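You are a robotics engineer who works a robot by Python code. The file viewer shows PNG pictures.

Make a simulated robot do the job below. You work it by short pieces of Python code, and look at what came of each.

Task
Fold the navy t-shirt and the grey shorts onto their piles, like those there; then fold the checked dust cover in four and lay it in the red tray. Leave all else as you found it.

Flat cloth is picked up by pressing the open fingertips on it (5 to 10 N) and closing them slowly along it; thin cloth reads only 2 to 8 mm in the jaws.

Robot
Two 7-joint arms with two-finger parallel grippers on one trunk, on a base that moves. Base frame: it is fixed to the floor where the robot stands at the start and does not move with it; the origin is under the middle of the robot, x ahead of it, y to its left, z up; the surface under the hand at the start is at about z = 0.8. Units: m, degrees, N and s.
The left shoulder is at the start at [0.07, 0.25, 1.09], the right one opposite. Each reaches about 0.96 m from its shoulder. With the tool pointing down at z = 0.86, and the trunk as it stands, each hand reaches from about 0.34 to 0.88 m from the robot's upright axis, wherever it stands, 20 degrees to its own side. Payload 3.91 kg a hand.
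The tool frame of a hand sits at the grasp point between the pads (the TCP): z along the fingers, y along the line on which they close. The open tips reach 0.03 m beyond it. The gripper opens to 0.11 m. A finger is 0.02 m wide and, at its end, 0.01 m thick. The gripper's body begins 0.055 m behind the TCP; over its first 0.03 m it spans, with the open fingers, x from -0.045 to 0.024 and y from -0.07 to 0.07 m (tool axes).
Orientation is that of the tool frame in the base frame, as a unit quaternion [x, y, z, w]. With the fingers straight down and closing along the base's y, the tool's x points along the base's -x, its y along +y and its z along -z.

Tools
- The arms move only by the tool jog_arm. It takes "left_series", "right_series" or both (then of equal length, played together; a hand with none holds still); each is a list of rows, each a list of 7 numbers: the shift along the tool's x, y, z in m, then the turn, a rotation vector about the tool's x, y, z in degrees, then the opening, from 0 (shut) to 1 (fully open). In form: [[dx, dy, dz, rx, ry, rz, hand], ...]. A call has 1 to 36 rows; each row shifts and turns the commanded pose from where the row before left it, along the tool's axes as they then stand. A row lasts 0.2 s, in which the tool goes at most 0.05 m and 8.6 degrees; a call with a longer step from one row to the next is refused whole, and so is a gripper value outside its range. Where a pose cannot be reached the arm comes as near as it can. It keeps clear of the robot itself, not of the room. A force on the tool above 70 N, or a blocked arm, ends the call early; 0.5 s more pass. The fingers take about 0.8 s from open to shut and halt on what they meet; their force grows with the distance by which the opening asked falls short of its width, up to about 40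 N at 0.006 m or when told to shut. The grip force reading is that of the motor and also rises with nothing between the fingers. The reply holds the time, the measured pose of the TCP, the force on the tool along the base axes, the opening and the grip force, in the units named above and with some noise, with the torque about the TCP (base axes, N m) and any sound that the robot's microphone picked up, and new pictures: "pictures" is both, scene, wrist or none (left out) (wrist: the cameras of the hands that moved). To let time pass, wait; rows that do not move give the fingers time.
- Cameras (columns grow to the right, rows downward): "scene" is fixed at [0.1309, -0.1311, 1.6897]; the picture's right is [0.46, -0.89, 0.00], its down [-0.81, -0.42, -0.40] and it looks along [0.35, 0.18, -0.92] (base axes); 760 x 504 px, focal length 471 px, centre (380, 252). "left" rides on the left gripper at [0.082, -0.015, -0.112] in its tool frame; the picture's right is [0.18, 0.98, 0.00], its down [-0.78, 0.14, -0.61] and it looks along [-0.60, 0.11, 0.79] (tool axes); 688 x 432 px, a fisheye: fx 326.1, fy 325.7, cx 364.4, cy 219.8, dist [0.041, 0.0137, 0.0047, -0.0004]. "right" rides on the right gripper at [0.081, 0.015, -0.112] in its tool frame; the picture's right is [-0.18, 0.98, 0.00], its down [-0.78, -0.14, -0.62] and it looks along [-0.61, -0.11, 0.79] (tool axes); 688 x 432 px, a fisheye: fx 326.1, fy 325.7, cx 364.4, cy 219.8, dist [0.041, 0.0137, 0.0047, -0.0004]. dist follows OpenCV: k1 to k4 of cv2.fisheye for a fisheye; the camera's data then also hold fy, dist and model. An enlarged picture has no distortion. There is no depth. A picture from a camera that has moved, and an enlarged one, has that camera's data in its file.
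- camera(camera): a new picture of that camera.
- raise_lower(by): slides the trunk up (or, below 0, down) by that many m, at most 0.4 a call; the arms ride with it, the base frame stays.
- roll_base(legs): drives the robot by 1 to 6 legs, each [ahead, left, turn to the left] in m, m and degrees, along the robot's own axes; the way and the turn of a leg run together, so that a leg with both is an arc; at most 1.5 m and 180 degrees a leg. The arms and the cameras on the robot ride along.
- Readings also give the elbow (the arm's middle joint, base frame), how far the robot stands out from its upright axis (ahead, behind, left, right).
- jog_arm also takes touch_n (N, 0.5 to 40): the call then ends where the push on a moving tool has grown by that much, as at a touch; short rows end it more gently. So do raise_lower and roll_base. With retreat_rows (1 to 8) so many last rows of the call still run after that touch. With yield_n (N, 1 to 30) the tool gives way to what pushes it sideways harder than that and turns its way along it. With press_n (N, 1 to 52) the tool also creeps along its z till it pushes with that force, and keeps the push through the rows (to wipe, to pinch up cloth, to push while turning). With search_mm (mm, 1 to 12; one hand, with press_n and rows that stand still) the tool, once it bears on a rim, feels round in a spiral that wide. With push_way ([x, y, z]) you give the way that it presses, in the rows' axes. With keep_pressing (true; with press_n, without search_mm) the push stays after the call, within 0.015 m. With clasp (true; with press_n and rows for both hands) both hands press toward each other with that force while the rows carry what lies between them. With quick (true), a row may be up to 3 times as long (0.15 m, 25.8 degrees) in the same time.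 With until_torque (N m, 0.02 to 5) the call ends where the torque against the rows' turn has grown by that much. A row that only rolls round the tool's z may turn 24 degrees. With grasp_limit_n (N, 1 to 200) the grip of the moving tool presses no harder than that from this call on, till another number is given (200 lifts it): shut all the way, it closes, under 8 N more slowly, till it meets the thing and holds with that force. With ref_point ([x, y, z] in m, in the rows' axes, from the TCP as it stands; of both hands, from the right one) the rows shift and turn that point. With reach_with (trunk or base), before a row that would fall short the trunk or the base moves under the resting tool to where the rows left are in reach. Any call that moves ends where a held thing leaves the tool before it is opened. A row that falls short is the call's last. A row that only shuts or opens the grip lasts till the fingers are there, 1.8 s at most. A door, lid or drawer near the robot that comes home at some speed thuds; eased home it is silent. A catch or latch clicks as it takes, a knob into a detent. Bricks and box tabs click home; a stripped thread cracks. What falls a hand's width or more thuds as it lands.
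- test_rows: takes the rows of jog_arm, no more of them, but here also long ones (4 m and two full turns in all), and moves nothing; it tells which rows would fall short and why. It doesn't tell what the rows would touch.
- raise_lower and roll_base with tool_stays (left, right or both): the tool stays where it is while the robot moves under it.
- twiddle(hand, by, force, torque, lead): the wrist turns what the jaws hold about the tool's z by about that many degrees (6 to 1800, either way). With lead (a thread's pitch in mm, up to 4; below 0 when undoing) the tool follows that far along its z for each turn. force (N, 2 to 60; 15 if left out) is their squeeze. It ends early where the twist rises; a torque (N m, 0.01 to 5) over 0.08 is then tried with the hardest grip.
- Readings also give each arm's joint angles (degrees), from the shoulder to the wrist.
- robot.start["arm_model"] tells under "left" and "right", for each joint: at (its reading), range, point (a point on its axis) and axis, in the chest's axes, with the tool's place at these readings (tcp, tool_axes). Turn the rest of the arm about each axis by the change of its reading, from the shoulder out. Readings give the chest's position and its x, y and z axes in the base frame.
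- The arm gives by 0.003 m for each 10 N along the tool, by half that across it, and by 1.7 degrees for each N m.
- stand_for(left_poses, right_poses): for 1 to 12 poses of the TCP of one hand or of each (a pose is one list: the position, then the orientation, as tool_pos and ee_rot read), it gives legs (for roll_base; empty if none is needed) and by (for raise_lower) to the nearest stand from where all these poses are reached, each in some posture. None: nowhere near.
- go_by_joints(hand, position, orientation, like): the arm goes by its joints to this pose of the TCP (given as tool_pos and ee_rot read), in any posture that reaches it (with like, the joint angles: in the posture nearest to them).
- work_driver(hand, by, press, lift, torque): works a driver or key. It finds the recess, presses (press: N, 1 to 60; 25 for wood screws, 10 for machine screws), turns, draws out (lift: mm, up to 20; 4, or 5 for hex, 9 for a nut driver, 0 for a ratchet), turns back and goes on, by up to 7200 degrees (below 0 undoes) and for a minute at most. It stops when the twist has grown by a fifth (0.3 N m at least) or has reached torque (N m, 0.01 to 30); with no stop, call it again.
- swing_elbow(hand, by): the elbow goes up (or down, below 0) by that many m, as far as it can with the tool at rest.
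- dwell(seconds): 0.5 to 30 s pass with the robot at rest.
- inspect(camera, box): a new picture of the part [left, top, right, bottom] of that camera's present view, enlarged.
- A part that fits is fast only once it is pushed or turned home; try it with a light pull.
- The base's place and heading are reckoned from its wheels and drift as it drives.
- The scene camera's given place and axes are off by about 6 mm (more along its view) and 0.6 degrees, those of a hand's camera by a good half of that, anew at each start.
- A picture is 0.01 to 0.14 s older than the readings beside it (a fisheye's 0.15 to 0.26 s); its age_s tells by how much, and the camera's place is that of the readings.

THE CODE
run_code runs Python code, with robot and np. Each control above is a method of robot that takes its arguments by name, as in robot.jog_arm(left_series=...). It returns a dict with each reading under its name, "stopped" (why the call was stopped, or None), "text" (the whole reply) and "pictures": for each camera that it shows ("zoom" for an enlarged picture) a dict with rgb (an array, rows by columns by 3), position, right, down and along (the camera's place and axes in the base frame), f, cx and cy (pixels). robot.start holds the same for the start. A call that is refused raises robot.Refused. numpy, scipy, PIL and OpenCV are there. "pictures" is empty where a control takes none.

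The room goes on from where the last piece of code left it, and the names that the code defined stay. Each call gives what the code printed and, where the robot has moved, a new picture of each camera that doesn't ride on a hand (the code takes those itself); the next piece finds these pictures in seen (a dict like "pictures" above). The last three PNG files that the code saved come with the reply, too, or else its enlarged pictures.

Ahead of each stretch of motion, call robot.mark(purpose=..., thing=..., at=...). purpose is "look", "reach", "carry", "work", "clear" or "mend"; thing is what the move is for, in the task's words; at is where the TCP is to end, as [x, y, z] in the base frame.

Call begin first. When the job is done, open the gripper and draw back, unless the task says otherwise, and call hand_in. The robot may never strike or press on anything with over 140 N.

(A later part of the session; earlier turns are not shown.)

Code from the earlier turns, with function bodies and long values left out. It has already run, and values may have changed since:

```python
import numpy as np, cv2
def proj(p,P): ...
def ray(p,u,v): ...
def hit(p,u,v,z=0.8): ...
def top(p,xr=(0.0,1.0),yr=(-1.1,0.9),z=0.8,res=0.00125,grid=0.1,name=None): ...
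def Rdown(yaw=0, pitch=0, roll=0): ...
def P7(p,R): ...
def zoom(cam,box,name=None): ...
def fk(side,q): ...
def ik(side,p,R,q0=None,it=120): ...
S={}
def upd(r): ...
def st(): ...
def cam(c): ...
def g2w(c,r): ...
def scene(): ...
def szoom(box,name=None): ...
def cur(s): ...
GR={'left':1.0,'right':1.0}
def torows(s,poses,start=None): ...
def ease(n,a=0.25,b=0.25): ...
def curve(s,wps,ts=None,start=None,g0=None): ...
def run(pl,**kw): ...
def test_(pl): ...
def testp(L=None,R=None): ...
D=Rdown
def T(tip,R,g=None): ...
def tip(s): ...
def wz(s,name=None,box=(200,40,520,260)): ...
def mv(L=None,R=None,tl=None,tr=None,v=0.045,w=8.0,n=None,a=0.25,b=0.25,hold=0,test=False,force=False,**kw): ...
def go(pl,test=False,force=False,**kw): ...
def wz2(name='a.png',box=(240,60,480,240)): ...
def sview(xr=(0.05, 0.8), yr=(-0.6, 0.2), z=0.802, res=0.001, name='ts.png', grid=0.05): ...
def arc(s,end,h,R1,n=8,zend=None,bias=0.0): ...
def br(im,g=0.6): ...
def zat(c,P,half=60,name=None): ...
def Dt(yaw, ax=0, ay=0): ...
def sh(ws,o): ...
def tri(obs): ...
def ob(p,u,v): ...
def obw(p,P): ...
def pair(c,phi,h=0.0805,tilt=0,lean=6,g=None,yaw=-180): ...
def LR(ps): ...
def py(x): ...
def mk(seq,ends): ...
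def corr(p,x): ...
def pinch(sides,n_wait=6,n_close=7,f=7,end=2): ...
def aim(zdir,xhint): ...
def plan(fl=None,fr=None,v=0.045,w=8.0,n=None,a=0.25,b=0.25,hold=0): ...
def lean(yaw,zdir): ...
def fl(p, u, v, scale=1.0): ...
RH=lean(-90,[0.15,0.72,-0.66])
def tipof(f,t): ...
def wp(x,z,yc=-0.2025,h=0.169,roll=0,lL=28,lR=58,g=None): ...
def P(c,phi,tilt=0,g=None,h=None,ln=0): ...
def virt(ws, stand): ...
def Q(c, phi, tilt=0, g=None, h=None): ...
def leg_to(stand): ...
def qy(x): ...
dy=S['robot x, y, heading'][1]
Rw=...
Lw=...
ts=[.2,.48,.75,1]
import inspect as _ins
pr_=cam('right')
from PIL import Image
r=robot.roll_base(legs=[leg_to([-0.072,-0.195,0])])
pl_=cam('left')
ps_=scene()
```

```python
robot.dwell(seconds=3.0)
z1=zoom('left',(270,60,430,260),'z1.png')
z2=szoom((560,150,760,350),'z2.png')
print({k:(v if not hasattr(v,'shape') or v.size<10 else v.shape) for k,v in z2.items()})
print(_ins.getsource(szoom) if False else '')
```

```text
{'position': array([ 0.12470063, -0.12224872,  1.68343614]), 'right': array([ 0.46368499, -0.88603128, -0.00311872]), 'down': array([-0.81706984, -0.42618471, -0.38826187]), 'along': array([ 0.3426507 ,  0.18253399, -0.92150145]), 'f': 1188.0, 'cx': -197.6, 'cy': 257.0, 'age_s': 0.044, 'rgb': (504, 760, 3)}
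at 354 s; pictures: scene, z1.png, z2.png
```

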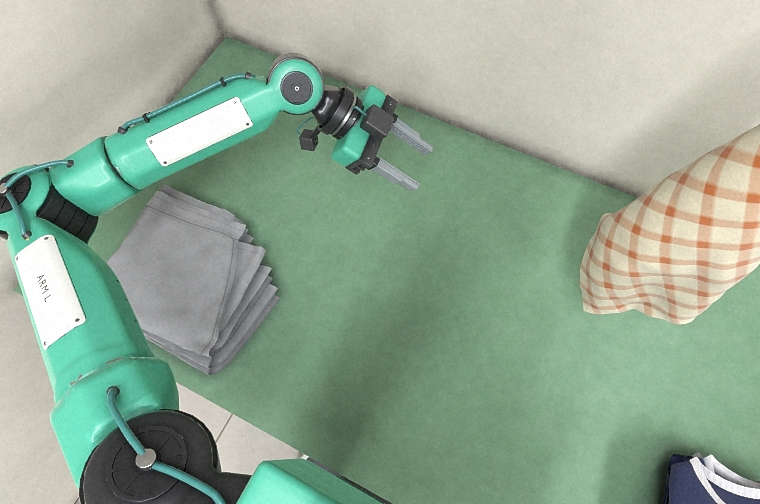

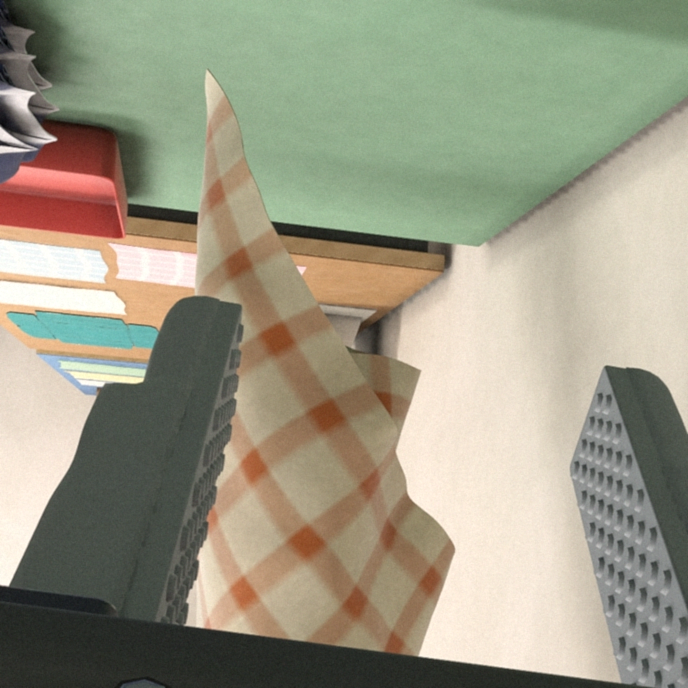

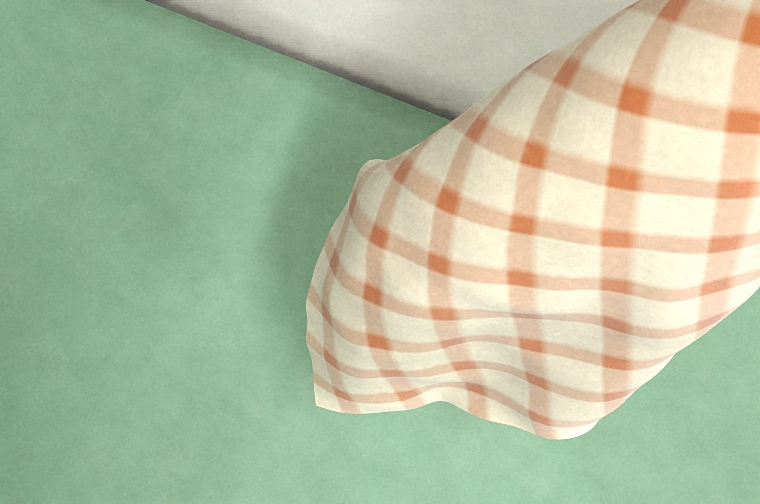

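```python
print(tri([ob(z1,208,70),ob(z2,316,405)]))
print(tri([ob(z1,455,548),ob(z2,372,160)]))
print(tri([ob(z1,408,495),ob(z2,372,160)]))
print(tri([ob(z1,455,548),ob(z2,400,155)]))
# epipolar line of left corner in the scene zoom
o,d=ob(z1,455,548) if len(ob(z1,455,548))==2 else (None,None)
print(o,d)
for t in np.arange(0.3,0.7,0.025):
    Pp=np.array(o)+t*np.array(d); print(round(t,3),np.round(Pp,3),np.round(proj(z2,Pp)), round(np.linalg.norm(Pp-tip('right')),3))
print()
o,d=ob(z1,420,370)
for t in np.arange(0.4,0.8,0.025):
    Pp=np.array(o)+t*np.array(d); print(round(t,3),np.round(Pp,3),np.round(proj(z2,Pp)), round(np.linalg.norm(Pp-tip('right')),3))
print(tip('right'))
```

```text
(array([ 0.47818229, -0.32520679,  0.9066514 ]), [0.0005, 0.0005])
(array([ 0.56751135, -0.254048  ,  1.10056965]), [0.0252, 0.0252])
(array([ 0.56017377, -0.26019524,  1.08708429]), [0.0107, 0.0107])
(array([ 0.57367424, -0.26699968,  1.10241994]), [0.0228, 0.0228])
[0.4636 0.1653 1.0911] [ 0.28848537 -0.95607278  0.05197149]
0.3 [ 0.55  -0.122  1.107] [150.  40.] 0.382
0.325 [ 0.557 -0.145  1.108] [195.  45.] 0.368
0.35 [ 0.565 -0.169  1.109] [240.  51.] 0.355
0.375 [ 0.572 -0.193  1.111] [286.  57.] 0.343
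0.4 [ 0.579 -0.217  1.112] [332.  63.] 0.333
0.425 [ 0.586 -0.241  1.113] [379.  68.] 0.325
0.45 [ 0.593 -0.265  1.114] [425.  74.] 0.318
0.475 [ 0.601 -0.289  1.116] [473.  80.] 0.313
0.5 [ 0.608 -0.313  1.117] [521.  86.] 0.31
0.525 [ 0.615 -0.337  1.118] [569.  93.] 0.309
0.55 [ 0.622 -0.361  1.12 ] [618.  99.] 0.31
0.575 [ 0.629 -0.384  1.121] [667. 105.] 0.313
0.6 [ 0.637 -0.408  1.122] [716. 111.] 0.318
0.625 [ 0.644 -0.432  1.124] [767. 118.] 0.325
0.65 [ 0.651 -0.456  1.125] [817. 124.] 0.333
0.675 [ 0.658 -0.48   1.126] [868. 131.] 0.343

0.4 [ 0.561 -0.22   1.045] [282. 147.] 0.393
0.425 [ 0.567 -0.244  1.042] [322. 158.] 0.389
0.45 [ 0.573 -0.268  1.039] [361. 168.] 0.387
0.475 [ 0.579 -0.292  1.036] [401. 179.] 0.386
0.5 [ 0.585 -0.316  1.033] [440. 189.] 0.387
0.525 [ 0.591 -0.34   1.03 ] [480. 200.] 0.39
0.55 [ 0.597 -0.364  1.027] [519. 211.] 0.394
0.575 [ 0.603 -0.388  1.024] [558. 221.] 0.4
0.6 [ 0.609 -0.413  1.022] [598. 232.] 0.407
0.625 [ 0.615 -0.437  1.019] [637. 242.] 0.416
0.65 [ 0.622 -0.461  1.016] [676. 253.] 0.426
0.675 [ 0.628 -0.485  1.013] [715. 263.] 0.437
0.7 [ 0.634 -0.509  1.01 ] [755. 274.] 0.449
0.725 [ 0.64  -0.533  1.007] [794. 284.] 0.463
0.75 [ 0.646 -0.557  1.004] [833. 295.] 0.477
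0.775 [ 0.652 -0.581  1.001] [872. 305.] 0.492
[ 0.5331304  -0.34498881  1.41598425]
at 354 s; pictures: none, as the robot has not moved
```

```python
for s in ['left','right']:
    am=robot.start['arm_model'][s]
    js=am['joints'] if 'joints' in am else am
    try: print(s,[j['range'] for j in js])
    except Exception as e: print(s,am.keys())
from scipy.spatial.transform import Rotation as Rot
print(cur('right'))
RH0=cur('right')[1]
print(type(RH0))
print(lean(-90,[0.15,0.72,-0.66]))
```

```text
left dict_keys(['at', 'range', 'point', 'axis', 'slides', 'tcp', 'tool_axes'])
right dict_keys(['at', 'range', 'point', 'axis', 'slides', 'tcp', 'tool_axes'])
(array([ 0.5287, -0.3668,  1.4361]), Rotation.from_matrix(array([[-0.05969237,  0.98723219,  0.14768015],
                            [ 0.68327475, -0.06744418,  0.72703982],
                            [ 0.72771728,  0.14430484, -0.67052492]])))
<class 'scipy.spatial.transform._rotation.Rotation'>
Rotation.from_matrix(array([[-0.0663106 ,  0.98618529,  0.15179419],
                            [ 0.68170912, -0.0663106 ,  0.72861209],
                            [ 0.72861209,  0.15179419, -0.66789441]]))
at 354 s; pictures: none, as the robot has not moved
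```

```python
for s in ['left','right']:
    print(s,robot.start['arm_model'][s]['range'])
tR0=tip('right')
def testlong(s,poses):
    rows=torows(s,poses)
    r=robot.test_rows(**{s+'_series':rows})
    return r['text']
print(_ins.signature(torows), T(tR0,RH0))
for yaw,zd in [(35,[0.38,0.58,-0.7]),(35,[0.2,0.6,-0.75]),(20,[0.45,0.5,-0.72]),(45,[0.2,0.65,-0.72])]:
    R1=lean(yaw,zd)
    Rm=lean(-30,[0.35,0.65,-0.68])
    print(yaw,zd,np.round(R1.as_matrix()[:,1],2))
    try:
        print(mv(R=[T(tR0,Rm),T(tR0+[0,0,-0.02],R1)],test=True))
    except Exception as e: print('E',e)
```

```text
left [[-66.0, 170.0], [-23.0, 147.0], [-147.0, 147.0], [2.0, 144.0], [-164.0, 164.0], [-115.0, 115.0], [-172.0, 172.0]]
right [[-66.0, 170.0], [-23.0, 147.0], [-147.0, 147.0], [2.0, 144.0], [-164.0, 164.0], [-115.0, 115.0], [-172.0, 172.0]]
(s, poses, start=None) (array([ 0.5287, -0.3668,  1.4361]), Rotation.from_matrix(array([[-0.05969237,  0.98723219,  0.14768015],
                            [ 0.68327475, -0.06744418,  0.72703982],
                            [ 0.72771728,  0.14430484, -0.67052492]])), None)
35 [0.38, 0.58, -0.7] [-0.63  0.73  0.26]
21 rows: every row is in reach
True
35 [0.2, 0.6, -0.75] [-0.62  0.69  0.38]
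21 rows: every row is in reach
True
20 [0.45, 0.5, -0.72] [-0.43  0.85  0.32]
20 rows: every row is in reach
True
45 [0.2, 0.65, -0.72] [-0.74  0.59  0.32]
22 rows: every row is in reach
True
at 354 s; pictures: scene
```

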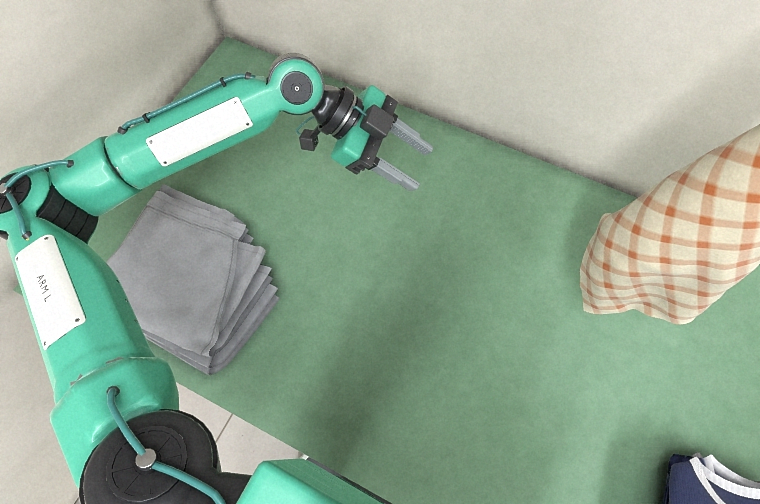

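```python
R1=lean(35,[0.38,0.58,-0.7]); Rm=lean(-28,[0.3,0.66,-0.68])
tR1=tR0+np.array([0.02,0.02,-0.03])
robot.mark(purpose='work',thing='checked dust cover',at=list(np.round(tR1-0.03*R1.as_matrix()[:,2],3)))
mv(R=[T((tR0+tR1)/2,Rm),T(tR1,R1)],w=5.5,a=0.35,b=0.45)
robot.dwell(seconds=3.0)
st()
z1=zoom('left',(250,50,470,270),'z1.png')
z2=szoom((500,100,760,360),'z2.png')
```

```text
["right joints allow a turn about the tool's z of: [360.0, -10.0]"]
left [0.4965 0.0303 1.0961] z [ 0.15 -0.81 -0.56] y [0.99 0.13 0.08] F [0.4, 0.3, 0.1] w 0.0546 g 0.1 q [67.2, 65.3, -61.8, 108.5, 121.8, -57.5, -53.6]
right [ 0.5414 -0.3423  1.4075] z [ 0.39  0.58 -0.71] y [-0.63  0.73  0.26] F [-0.4, 0.0, -2.0] w 0.0025 g 39.5 q [105.5, 39.2, -58.5, 90.8, -77.2, 85.6, -154.5]
base [-0.0709, -0.2055, 0.5] chest [-0.0633, -0.2039, 1.2067] t 361.9 stopped None
at 365 s; pictures: scene, z1.png, z2.png
```

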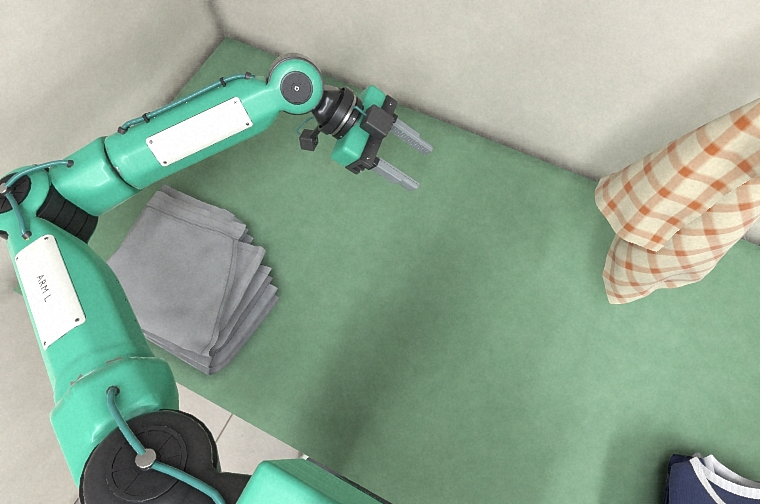

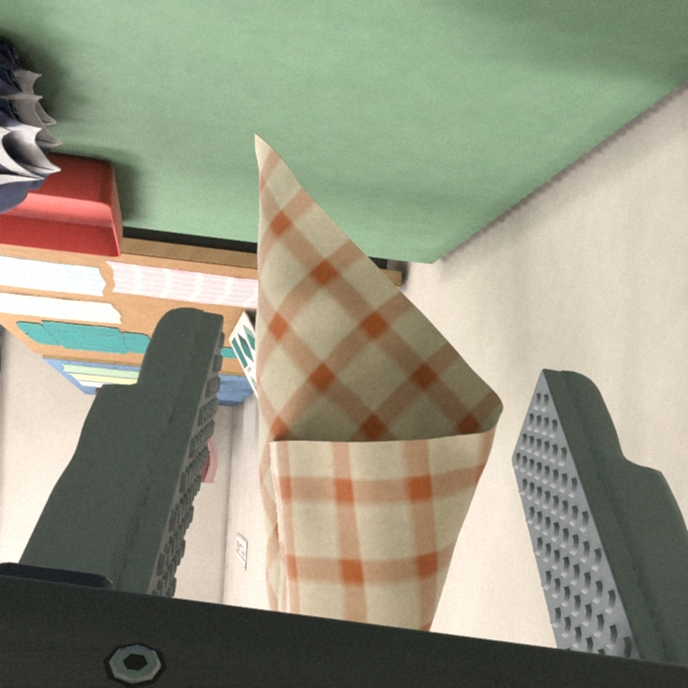

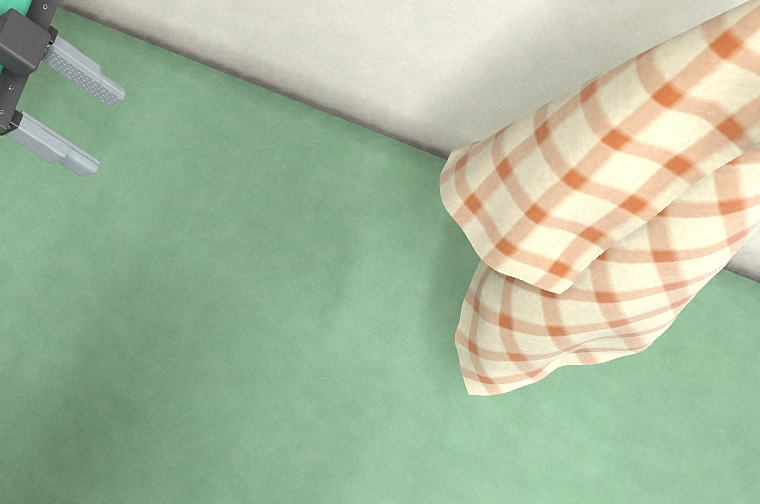

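```python
print('corner',tri([ob(z1,272,442),ob(z2,560,293)]))
print('bottom',tri([ob(z1,256,134),ob(z2,470,394)]))
for a,b in [((283,490),(573,258)),((344,492),(536,240)),((419,489),(503,250)),((419,489),(472,203)),((344,492),(503,250)),((344,492),(560,270)),((350,570),(535,215)),((350,570),(572,178)),((427,567),(508,166)),((350,570),(597,242))]:
    print(a,b,tri([ob(z1,*a),ob(z2,*b)]))
print(tip('right'))
z3=szoom((580,150,720,290),'z3.png')
z4=zoom('left',(310,150,430,260),'z4.png')
```

```text
corner (array([ 0.53223466, -0.34490684,  1.07382366]), [0.0003, 0.0003])
bottom (array([ 0.51467449, -0.36299269,  0.90080835]), [0.0004, 0.0004])
(283, 490) (573, 258) (array([ 0.54102763, -0.33564235,  1.10166626]), [0.0024, 0.0024])
(344, 492) (536, 240) (array([ 0.56120039, -0.3112186 ,  1.09438714]), [0.0083, 0.0083])
(419, 489) (503, 250) (array([ 0.57778581, -0.29358534,  1.07950128]), [0.0299, 0.0299])
(419, 489) (472, 203) (array([ 0.58241325, -0.26201116,  1.08645378]), [0.0145, 0.0145])
(344, 492) (503, 250) (array([ 0.55186401, -0.29307679,  1.09105092]), [0.0144, 0.0144])
(344, 492) (560, 270) (array([ 0.55857674, -0.33399972,  1.09049959]), [0.0169, 0.0169])
(350, 570) (535, 215) (array([ 0.55879336, -0.29271042,  1.13145471]), [0.0133, 0.0133])
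(350, 570) (572, 178) (array([ 0.57401262, -0.30546355,  1.14078053]), [0.0008, 0.0008])
(427, 567) (508, 166) (array([ 0.59234453, -0.26619672,  1.12550221]), [0.0129, 0.0129])
(350, 570) (597, 242) (array([ 0.56352664, -0.3346725 ,  1.13294153]), [0.019, 0.019])
[ 0.55295803 -0.32475738  1.38608345]
at 365 s; pictures: z3.png, z4.png
```

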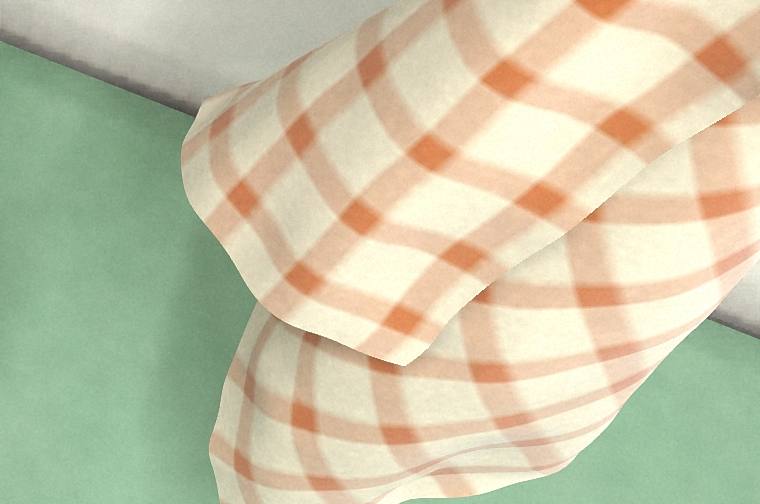

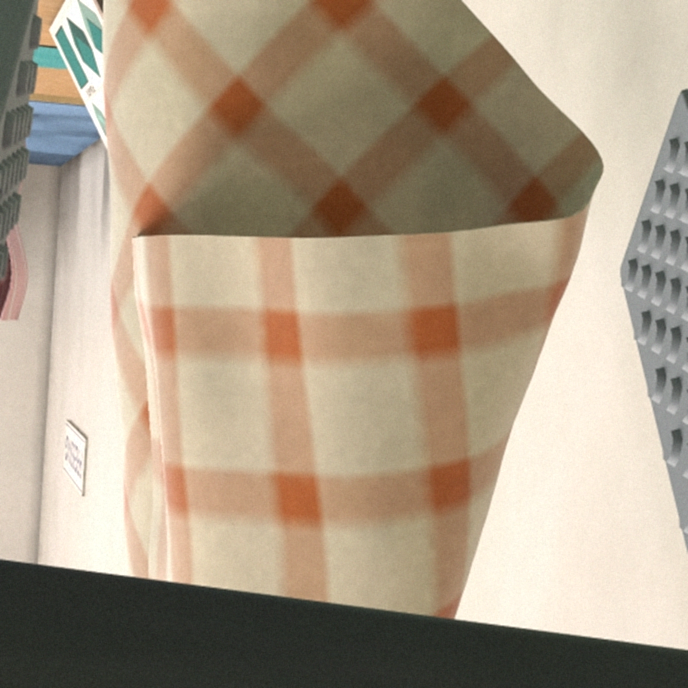

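```python
for a,b in [((134,237),(406,365)),((160,332),(403,320)),((283,335),(302,277)),((434,330),(240,197)),((556,298),(218,128)),((175,487),(462,255)),((297,497),(360,215)),((450,485),(300,133))]:
    print(a,b,tri([ob(z4,*a),ob(z3,*b)]))
ims=[]
for i in range(4):
    zz=zoom('left',(290,60,450,260)); z5=szoom((560,130,760,330))
    ims.append(np.vstack([np.array(Image.fromarray(zz['rgb']).resize((380,380))),np.array(Image.fromarray(z5['rgb']).resize((380,252)))]))
    robot.dwell(seconds=0.5)
Image.fromarray(np.hstack(ims)).save('a.png')
```

```text
(134, 237) (406, 365) (array([ 0.53178317, -0.34543452,  1.07393998]), [0.0, 0.0])
(160, 332) (403, 320) (array([ 0.53636972, -0.3308135 ,  1.09832961]), [0.0026, 0.0026])
(283, 335) (302, 277) (array([ 0.55365349, -0.29341139,  1.09107367]), [0.0127, 0.0127])
(434, 330) (240, 197) (array([ 0.58257762, -0.26172698,  1.08597604]), [0.0144, 0.0144])
(556, 298) (218, 128) (array([ 0.61081982, -0.24604603,  1.07830085]), [0.0106, 0.0106])
(175, 487) (462, 255) (array([ 0.54250715, -0.32776049,  1.14016858]), [0.0029, 0.0029])
(297, 497) (360, 215) (array([ 0.55998286, -0.29266065,  1.13207272]), [0.013, 0.013])
(450, 485) (300, 133) (array([ 0.59120995, -0.26437332,  1.12386606]), [0.0136, 0.0136])
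at 367 s; pictures: scene, a.png
```

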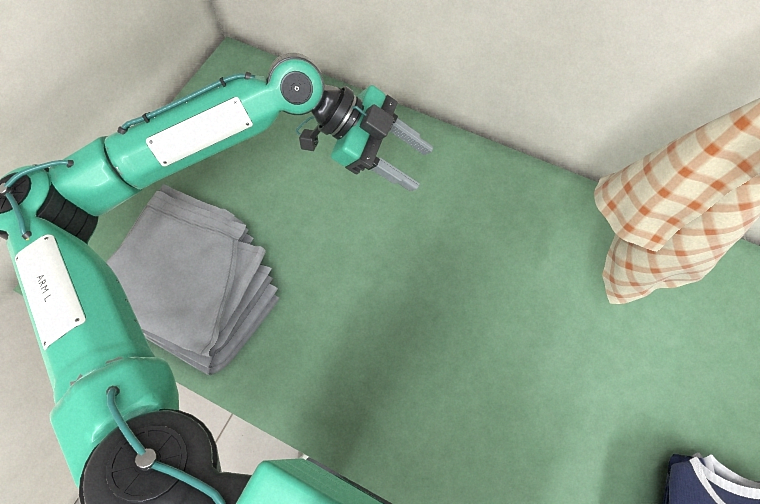

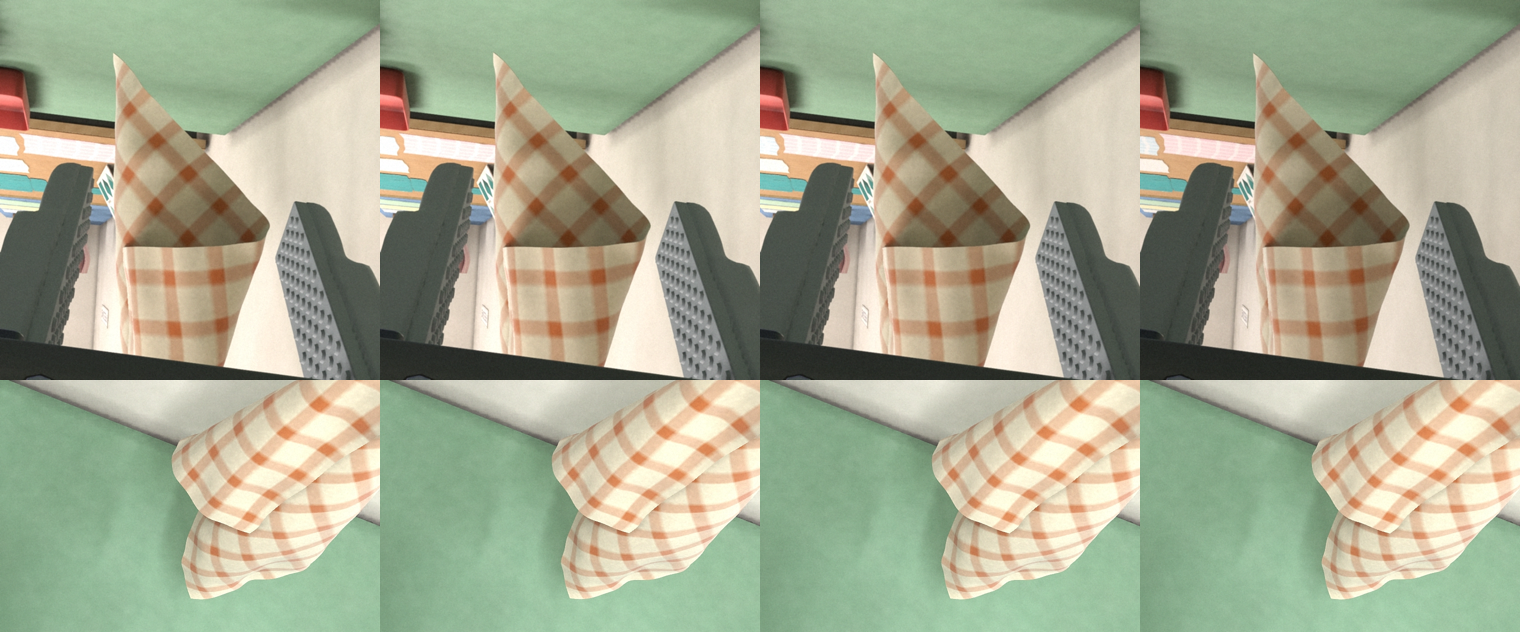

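```python
for a,b in [((160,332),(302,277)),((283,335),(240,197)),((434,330),(218,128)),((175,487),(360,215)),((297,497),(300,133)),((450,485),(290,70))]:
    print(a,b,tri([ob(z4,*a),ob(z3,*b)]))
for a,b in [((146,195),(310,338)),((238,105),(303,415)),((150,10),(320,484)),((238,105),(398,435)),((146,195),(490,373)),((146,195),(383,365)),((340,203),(310,338)),((340,5),(242,467)),((443,100),(247,380))]:
    print(a,b,tri([ob(z4,*a),ob(z3,*b)]))
```

```text
(160, 332) (302, 277) (array([ 0.53271463, -0.29158714,  1.0990681 ]), [0.0001, 0.0001])
(283, 335) (240, 197) (array([ 0.55734988, -0.26088132,  1.09715151]), [0.0003, 0.0003])
(434, 330) (218, 128) (array([ 0.58870057, -0.24468559,  1.09270559]), [0.0016, 0.0016])
(175, 487) (360, 215) (array([ 0.53921335, -0.29177304,  1.13823989]), [0.0003, 0.0003])
(297, 497) (300, 133) (array([ 0.56440335, -0.26339728,  1.13634577]), [0.0001, 0.0001])
(450, 485) (290, 70) (array([ 0.59796033, -0.25360326,  1.12949485]), [0.002, 0.002])
(146, 195) (310, 338) (array([ 0.53071593, -0.31195578,  1.06449805]), [0.0011, 0.0011])
(238, 105) (303, 415) (array([ 0.5407635 , -0.33126206,  1.02804178]), [0.0174, 0.0174])
(150, 10) (320, 484) (array([ 0.52247946, -0.35486636,  1.00360843]), [0.0126, 0.0126])
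(238, 105) (398, 435) (array([ 0.54988678, -0.36995213,  1.02470974]), [0.0153, 0.0153])
(146, 195) (490, 373) (array([ 0.54392965, -0.37883873,  1.06320494]), [0.0058, 0.0058])
(146, 195) (383, 365) (array([ 0.53440939, -0.3414636 ,  1.06258024]), [0.0006, 0.0006])
(340, 203) (310, 338) (array([ 0.56465321, -0.31548757,  1.05155522]), [0.0205, 0.0205])
(340, 5) (242, 467) (array([ 0.54800736, -0.32526846,  0.99194004]), [0.0366, 0.0366])
(443, 100) (247, 380) (array([ 0.57349231, -0.3058933 ,  1.01668652]), [0.0362, 0.0362])
at 367 s; pictures: none, as the robot has not moved
```

```python
robot.mark(purpose='work',thing='checked dust cover',at=list(np.round(tR1-0.03*Rm.as_matrix()[:,2],3)))
Rm2=lean(-35,[0.25,0.68,-0.68])
mv(R=[T(tR1,Rm2)],w=5.0,a=0.35,b=0.45)
robot.dwell(seconds=2.5)
st()
z1=zoom('left',(270,60,450,260),'z1.png')
z2=szoom((540,120,760,340),'z2.png')
```

```text
["right joints allow a turn about the tool's z of: [300.0, -80.0]"]
left [0.4965 0.0302 1.0961] z [ 0.15 -0.81 -0.56] y [0.99 0.13 0.08] F [0.1, 0.1, 0.0] w 0.0546 g 0.1 q [67.1, 65.3, -61.8, 108.5, 121.8, -57.5, -53.6]
right [ 0.5458 -0.3453  1.4062] z [ 0.25  0.69 -0.68] y [0.46 0.53 0.71] F [0.3, -0.6, -0.7] w 0.0025 g 40.5 q [105.8, 40.3, -61.6, 86.3, -65.9, 82.6, -88.0]
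base [-0.0709, -0.2055, 0.5] chest [-0.0632, -0.2041, 1.2072] t 372.1 stopped None
at 375 s; pictures: scene, z1.png, z2.png
```

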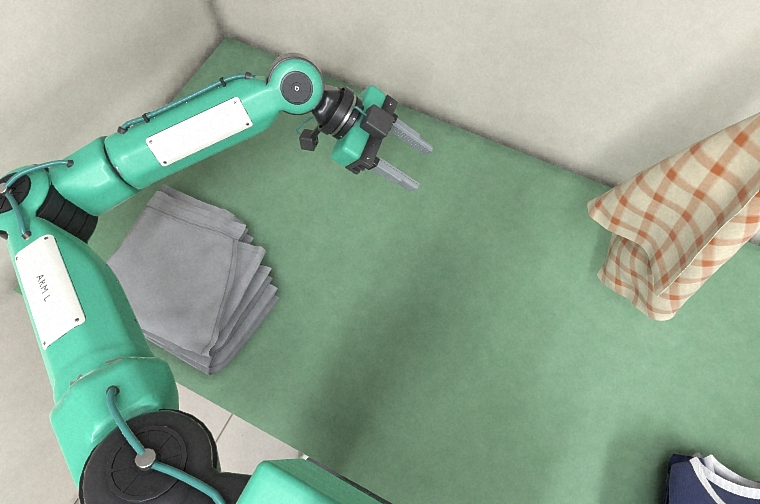

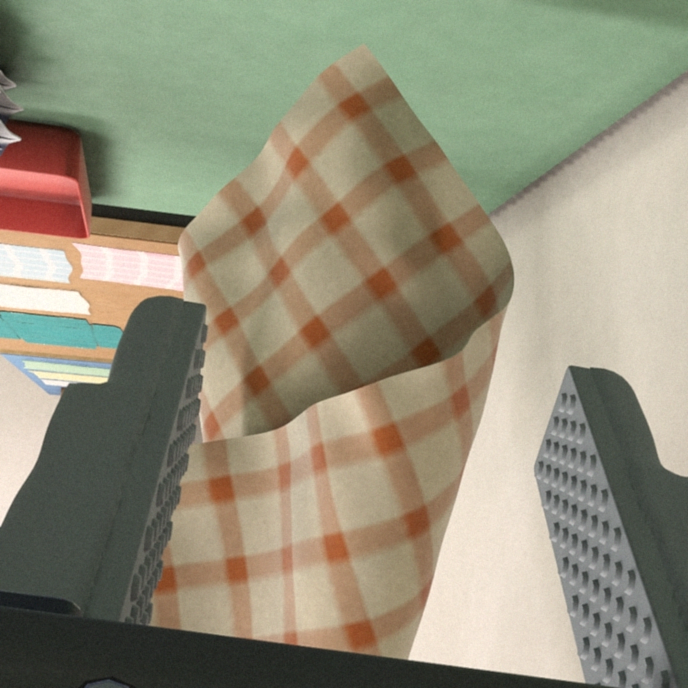

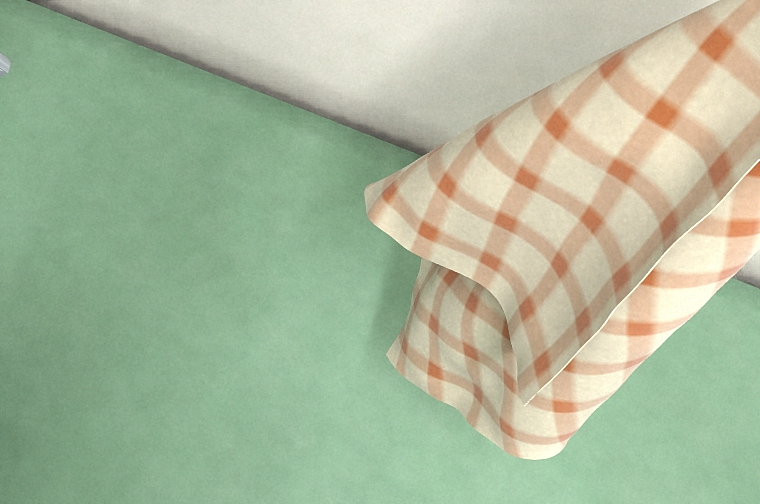

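```python
robot.dwell(seconds=1.5)
z3=szoom((600,180,720,310),'z3.png')
z4=zoom('left',(290,150,410,250),'z4.png')
```

```text
at 376 s; pictures: scene, z3.png, z4.png
```

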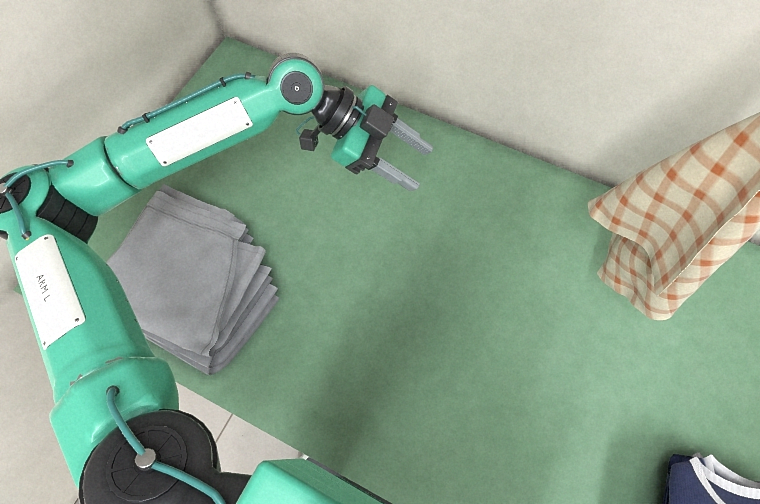

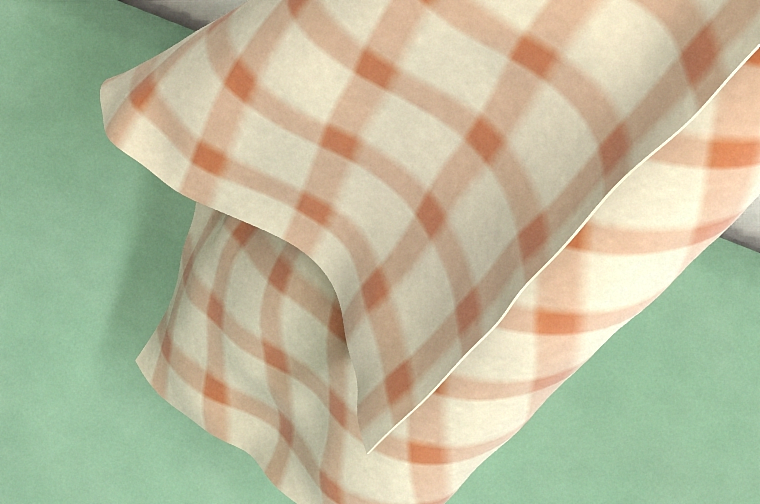

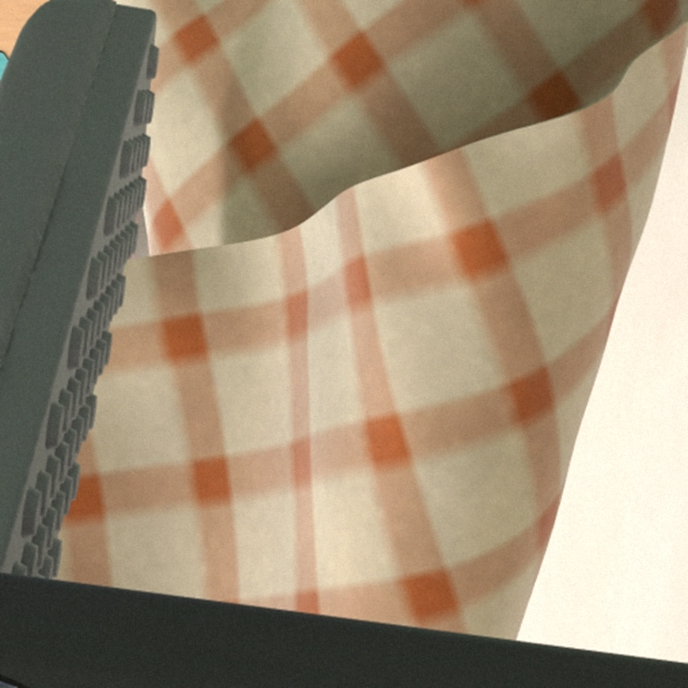

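```python
prs=[((183,336),(375,290)),((298,309),(315,207)),((359,279),(207,159)),((478,249),(143,95)),((210,478),(430,215)),((303,461),(341,143)),((385,438),(238,80)),((82,497),(468,310)),((305,603),(375,68)),((428,595),(300,0))]
pts=[]
for a,b in prs:
    q=tri([ob(z4,*a),ob(z3,*b)]); print(a,b,q); pts.append(q[0])
# corner: on the scene ray, at a depth consistent with the flap
for uv in [(368,453),(400,385)]:
    o,d=ob(z3,*uv); o=np.array(o); d=np.array(d)
    for zz in [1.06,1.07,1.08,1.09,1.10,1.11,1.12]:
        Pp=o+d*(zz-o[2])/d[2]; print(uv,np.round(Pp,3),round(np.linalg.norm(Pp-tip('right')),3),np.round(proj(z4,Pp)))
```

```text
(183, 336) (375, 290) (array([ 0.5136549 , -0.34087978,  1.09476037]), [0.0002, 0.0002])
(298, 309) (315, 207) (array([ 0.54153254, -0.31673696,  1.08554351]), [0.0004, 0.0004])
(359, 279) (207, 159) (array([ 0.5493951 , -0.27885893,  1.07708205]), [0.0005, 0.0005])
(478, 249) (143, 95) (array([ 0.57147344, -0.25150208,  1.06847585]), [0.0011, 0.0011])
(210, 478) (430, 215) (array([ 0.52298568, -0.33565093,  1.13333547]), [0.0003, 0.0003])
(303, 461) (341, 143) (array([ 0.54293081, -0.30529687,  1.12478778]), [0.0003, 0.0003])
(385, 438) (238, 80) (array([ 0.55706312, -0.26947252,  1.11576393]), [0.0001, 0.0001])
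(82, 497) (468, 310) (array([ 0.48932371, -0.35144555,  1.14171278]), [0.0003, 0.0003])
(305, 603) (375, 68) (array([ 0.54548304, -0.29573393,  1.1617121 ]), [0.0012, 0.0012])
(428, 595) (300, 0) (array([ 0.5695038 , -0.26929891,  1.15326291]), [0.0011, 0.0011])
(368, 453) [ 0.474 -0.368  1.06 ] 0.338 [ 40. 203.]
(368, 453) [ 0.468 -0.364  1.07 ] 0.33 [ 18. 236.]
(368, 453) [ 0.462 -0.36   1.08 ] 0.321 [ -4. 270.]
(368, 453) [ 0.457 -0.356  1.09 ] 0.313 [-27. 305.]
(368, 453) [ 0.451 -0.352  1.1  ] 0.305 [-50. 340.]
(368, 453) [ 0.446 -0.348  1.11 ] 0.297 [-74. 375.]
(368, 453) [ 0.44  -0.344  1.12 ] 0.29 [-98. 412.]
(400, 385) [ 0.504 -0.371  1.06 ] 0.333 [148. 213.]
(400, 385) [ 0.498 -0.367  1.07 ] 0.323 [125. 245.]
(400, 385) [ 0.492 -0.363  1.08 ] 0.314 [103. 278.]
(400, 385) [ 0.486 -0.359  1.09 ] 0.305 [ 80. 312.]
(400, 385) [ 0.48  -0.355  1.1  ] 0.297 [ 56. 346.]
(400, 385) [ 0.474 -0.351  1.11 ] 0.288 [ 32. 381.]
(400, 385) [ 0.468 -0.347  1.12 ] 0.28 [  8. 417.]
at 376 s; pictures: none, as the robot has not moved
```

```python
for a,b in [((165,225),(428,452)),((195,38),(333,487)),((253,142),(338,418)),((253,142),(340,320)),((355,58),(275,355)),((355,58),(281,268)),((165,225),(450,388)),((195,38),(428,452))]:
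    print(a,b,tri([ob(z4,*a),ob(z3,*b)]))
def HZ(az,p):
    a=np.radians(az); q=np.radians(p)
    z=np.array([np.cos(a)*np.cos(q),np.sin(a)*np.cos(q),-np.sin(q)]); y=np.array([-np.sin(a),np.cos(a),0]); x=np.cross(y,z)
    return Rot.from_matrix(np.c_[x,y,z])
Bt=np.array([0.497,-0.349,1.095])
import io,contextlib
def quiet(**kw):
    f=io.StringIO()
    with contextlib.redirect_stdout(f):
        try: ok=mv(test=True,**kw)
        except Exception as e: ok='E '+str(e)[:100]
    return ok,f.getvalue()[:300]
for dy in [0,0.1,0.2]:
    for az,p in [(10,20),(0,20),(-10,20),(10,40),(0,40)]:
        R=HZ(az,p); zz=R.as_matrix()[:,2]; t=Bt+[0,dy,0]
        ok,tx=quiet(L=[T(t-0.12*zz+[0,0.1,0],HZ(az-25,p+5)),T(t-0.1*zz,R),T(t,R)])
        print(dy,az,p,ok,'' if ok is True else tx[:200])
```

```text
(165, 225) (428, 452) (array([ 0.50016891, -0.39023349,  1.05618842]), [0.0124, 0.0124])
(195, 38) (333, 487) (array([ 0.50351772, -0.38557501,  0.99994807]), [0.0144, 0.0144])
(253, 142) (338, 418) (array([ 0.51830343, -0.36831737,  1.02937989]), [0.0168, 0.0168])
(253, 142) (340, 320) (array([ 0.53164754, -0.35297744,  1.03911113]), [0.0006, 0.0006])
(355, 58) (275, 355) (array([ 0.54430045, -0.34728148,  1.00613772]), [0.0152, 0.0152])
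(355, 58) (281, 268) (array([ 0.55655239, -0.33460105,  1.0159478 ]), [0.0013, 0.0013])
(165, 225) (450, 388) (array([ 0.51045647, -0.38683084,  1.06213085]), [0.0003, 0.0003])
(195, 38) (428, 452) (array([ 0.51798098, -0.41138395,  1.00221053]), [0.0009, 0.0009])
0 10 20 False 18 rows: left hand would fall short: row 7, 8, 9, 10, 11, 12, 13, 14 (row 7: joint 4 at its end (1 is at the shoulder); short by 0.01 m and 2.0 degrees; another posture of the arm reaches the last pos
0 0 20 False 17 rows: left hand would fall short: row 7, 8, 9, 10, 11, 12, 13 (row 7: joint 4 at its end (1 is at the shoulder); short by 0.019 m and 4.0 degrees; another posture of the arm reaches the last pose; 
0 -10 20 False 16 rows: left hand would fall short: row 7, 8, 9, 10, 11, 12 (row 7: joint 4 at its end (1 is at the shoulder); short by 0.017 m and 3.0 degrees; another posture of the arm reaches the last pose; with
0 10 40 True 
0 0 40 True 
0.1 10 20 False 18 rows: left hand would fall short: row 7, 8, 9, 10, 11, 12, 13, 14 (row 7: joint 4 at its end (1 is at the shoulder); short by 0.014 m and 4.0 degrees; another posture of the arm reaches the last po
0.1 0 20 False 16 rows: left hand would fall short: row 6, 7, 8, 9, 10, 11, 12 (row 6: joint 4 at its end (1 is at the shoulder); short by 0.003 m and 1.0 degrees; another posture of the arm reaches the last pose; w
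0.1 -10 20 False 15 rows: left hand would fall short: row 6, 7, 8, 9, 10, 11 (row 6: joint 4 at its end (1 is at the shoulder); short by 0.011 m and 3.0 degrees; another posture of the arm reaches the last pose; with 
0.1 10 40 True 
0.1 0 40 True 
0.2 10 20 False 18 rows: left hand would fall short: row 7, 8, 9, 10, 11, 12, 13, 14 (row 7: joint 4 at its end (1 is at the shoulder); short by 0.006 m and 2.0 degrees; another posture of the arm reaches the last po
0.2 0 20 False 16 rows: left hand would fall short: row 7, 8, 9, 10, 11, 12 (row 7: joint 4 at its end (1 is at the shoulder); short by 0.017 m and 7.0 degrees; another posture of the arm reaches the last pose; with
0.2 -10 20 False 15 rows: left hand would fall short: row 7, 8, 9, 10, 11 (row 7: joint 4 at its end (1 is at the shoulder); short by 0.017 m and 8.0 degrees; another posture of the arm reaches the last pose; with rea
0.2 10 40 True 
0.2 0 40 True
at 376 s; pictures: scene
```

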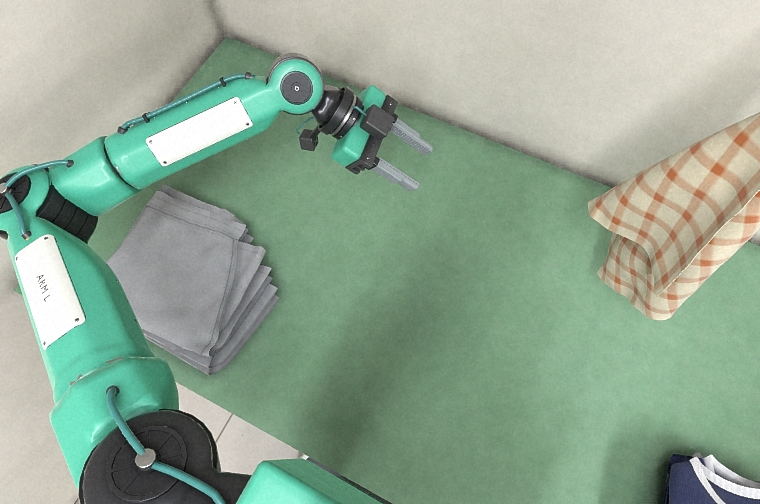

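```python
Bt=np.array([0.495,-0.347,1.090])
okp=None
for az,p in [(12,28),(10,32),(10,36),(10,40)]:
    R=HZ(az,p); zz=R.as_matrix()[:,2]
    path=[T([0.44,-0.17,1.11],HZ(-40,p+5),0.45),T(Bt-0.085*zz+[0,0.045,0],HZ(az-12,p),0.42),T(Bt-0.08*zz,R,0.42)]
    ok,tx=quiet(L=path+[T(Bt,R)])
    print(az,p,ok,tx[:150])
    if ok is True: okp=(az,p,path,R); break
az,p,path,RG=okp
robot.mark(purpose='reach',thing='checked dust cover',at=list(np.round(Bt-0.03*RG.as_matrix()[:,2],3)))
mv(L=path,b=0.4)
st()
pl_=cam('left'); Image.fromarray(pl_['rgb'][::-1,::-1]).save('l.png')
z3=szoom((560,180,720,380),'z3.png')
```

```text
12 28 True 18 rows: every row is in reach

["left joints allow a turn about the tool's z of: [140.0, -50.0]"]
left [ 0.4004 -0.3683  1.1418] z [ 0.86  0.19 -0.47] y [-0.21  0.98  0.01] F [0.2, 0.4, 0.3] w 0.0465 g 0.1 q [105.6, -13.9, -95.6, 104.4, 51.9, -115.3, 121.3]
right [ 0.5453 -0.3478  1.4062] z [ 0.25  0.69 -0.68] y [0.46 0.53 0.71] F [0.3, -1.0, -0.7] w 0.0025 g 40.3 q [105.8, 40.3, -61.6, 86.4, -66.0, 82.6, -87.8]
base [-0.071, -0.2055, 0.5] chest [-0.0634, -0.207, 1.2074] t 380.2 stopped None
at 380 s; pictures: scene, l.png, z3.png
```

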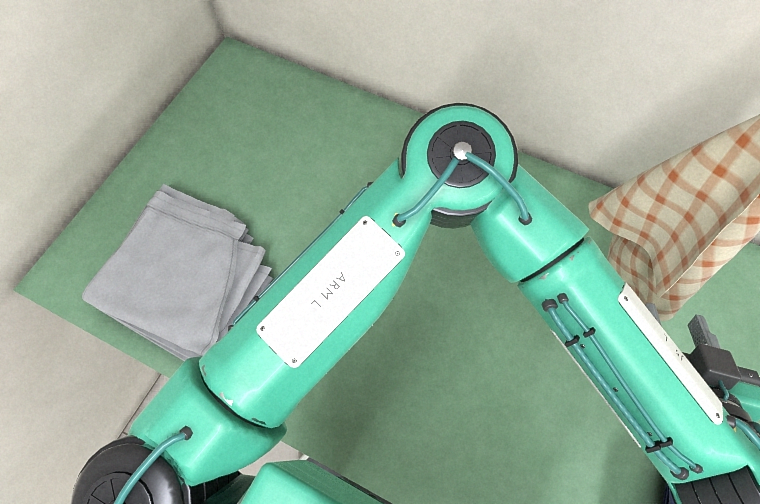

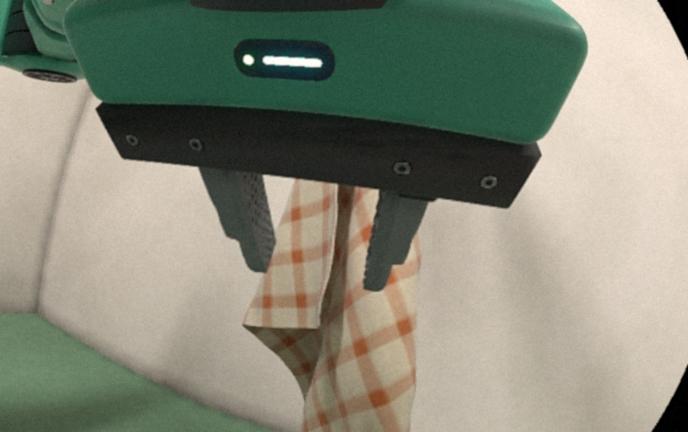

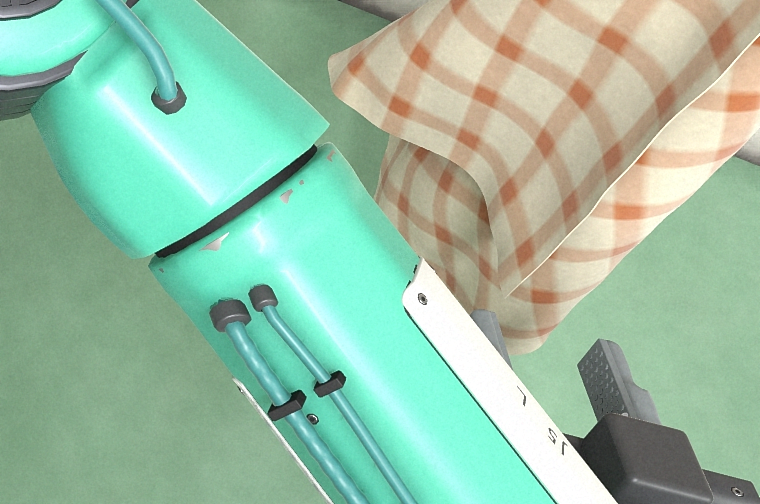

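```python
u,v=fl(pl_,318,328)
print(tri([ob(pl_,u,v),ob(z3,506,297)]))
zz_=zoom('left',(300,60,460,220),'z4.png')
Bc=np.array([0.461,-0.359,1.082]); print(proj(pl_,Bc),u,v, proj(zz_,Bc))
Rm_=cur('left')[1].as_matrix()
for sgn in (1,-1): print(proj(z3,tip('left')+sgn*0.025*Rm_[:,1]))
print(tip('left'))
```

```text
(array([ 0.45762256, -0.35875458,  1.08643569]), [0.0018, 0.0018])
[365.23274386  97.77105864] 369.0 103.0 [278.07774939 191.72216974]
[486.54551733 317.03407191]
[593.26178195 344.30116307]
[ 0.4263301  -0.36272838  1.12777905]
at 380 s; pictures: z4.png
```

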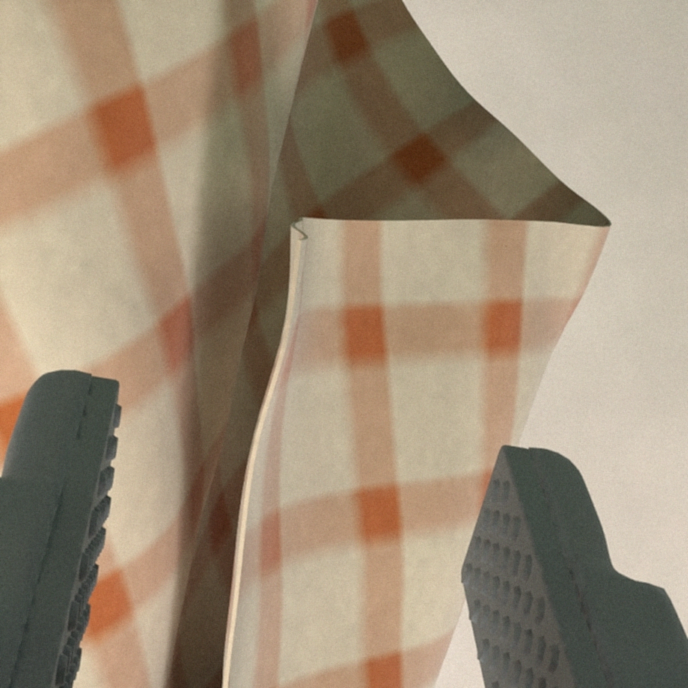

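```python
Bt=np.array([0.492,-0.348,1.093])
robot.mark(purpose='reach',thing='checked dust cover',at=list(np.round(Bt-0.03*RG.as_matrix()[:,2],3)))
mv(L=[T(Bt,RG,0.36)],v=0.025,b=0.4)
r=robot.jog_arm(left_series=[[0,0,0,0,0,0,g] for g in (0.27,0.18,0.09,0,0,0)]); upd(r); GR['left']=0
st()
zz_=zoom('left',(300,80,460,240),'z4.png')
z3=szoom((600,200,740,360),'z3.png')
```

```text
["left joints allow a turn about the tool's z of: [120.0, -60.0]"]
left [ 0.466  -0.3522  1.1075] z [ 0.86  0.18 -0.47] y [-0.21  0.98 -0.01] F [0.2, 0.3, 0.0] w 0.0017 g 40.2 q [110.3, -11.2, -106.4, 100.6, 53.7, -100.8, 123.5]
right [ 0.5454 -0.3479  1.4061] z [ 0.25  0.69 -0.68] y [0.46 0.53 0.71] F [0.3, -0.9, -0.7] w 0.0025 g 40.5 q [105.9, 40.3, -61.6, 86.4, -66.0, 82.6, -87.9]
base [-0.0709, -0.2055, 0.5] chest [-0.0631, -0.2067, 1.2066] t 384.6 stopped None
at 385 s; pictures: scene, z4.png, z3.png
```

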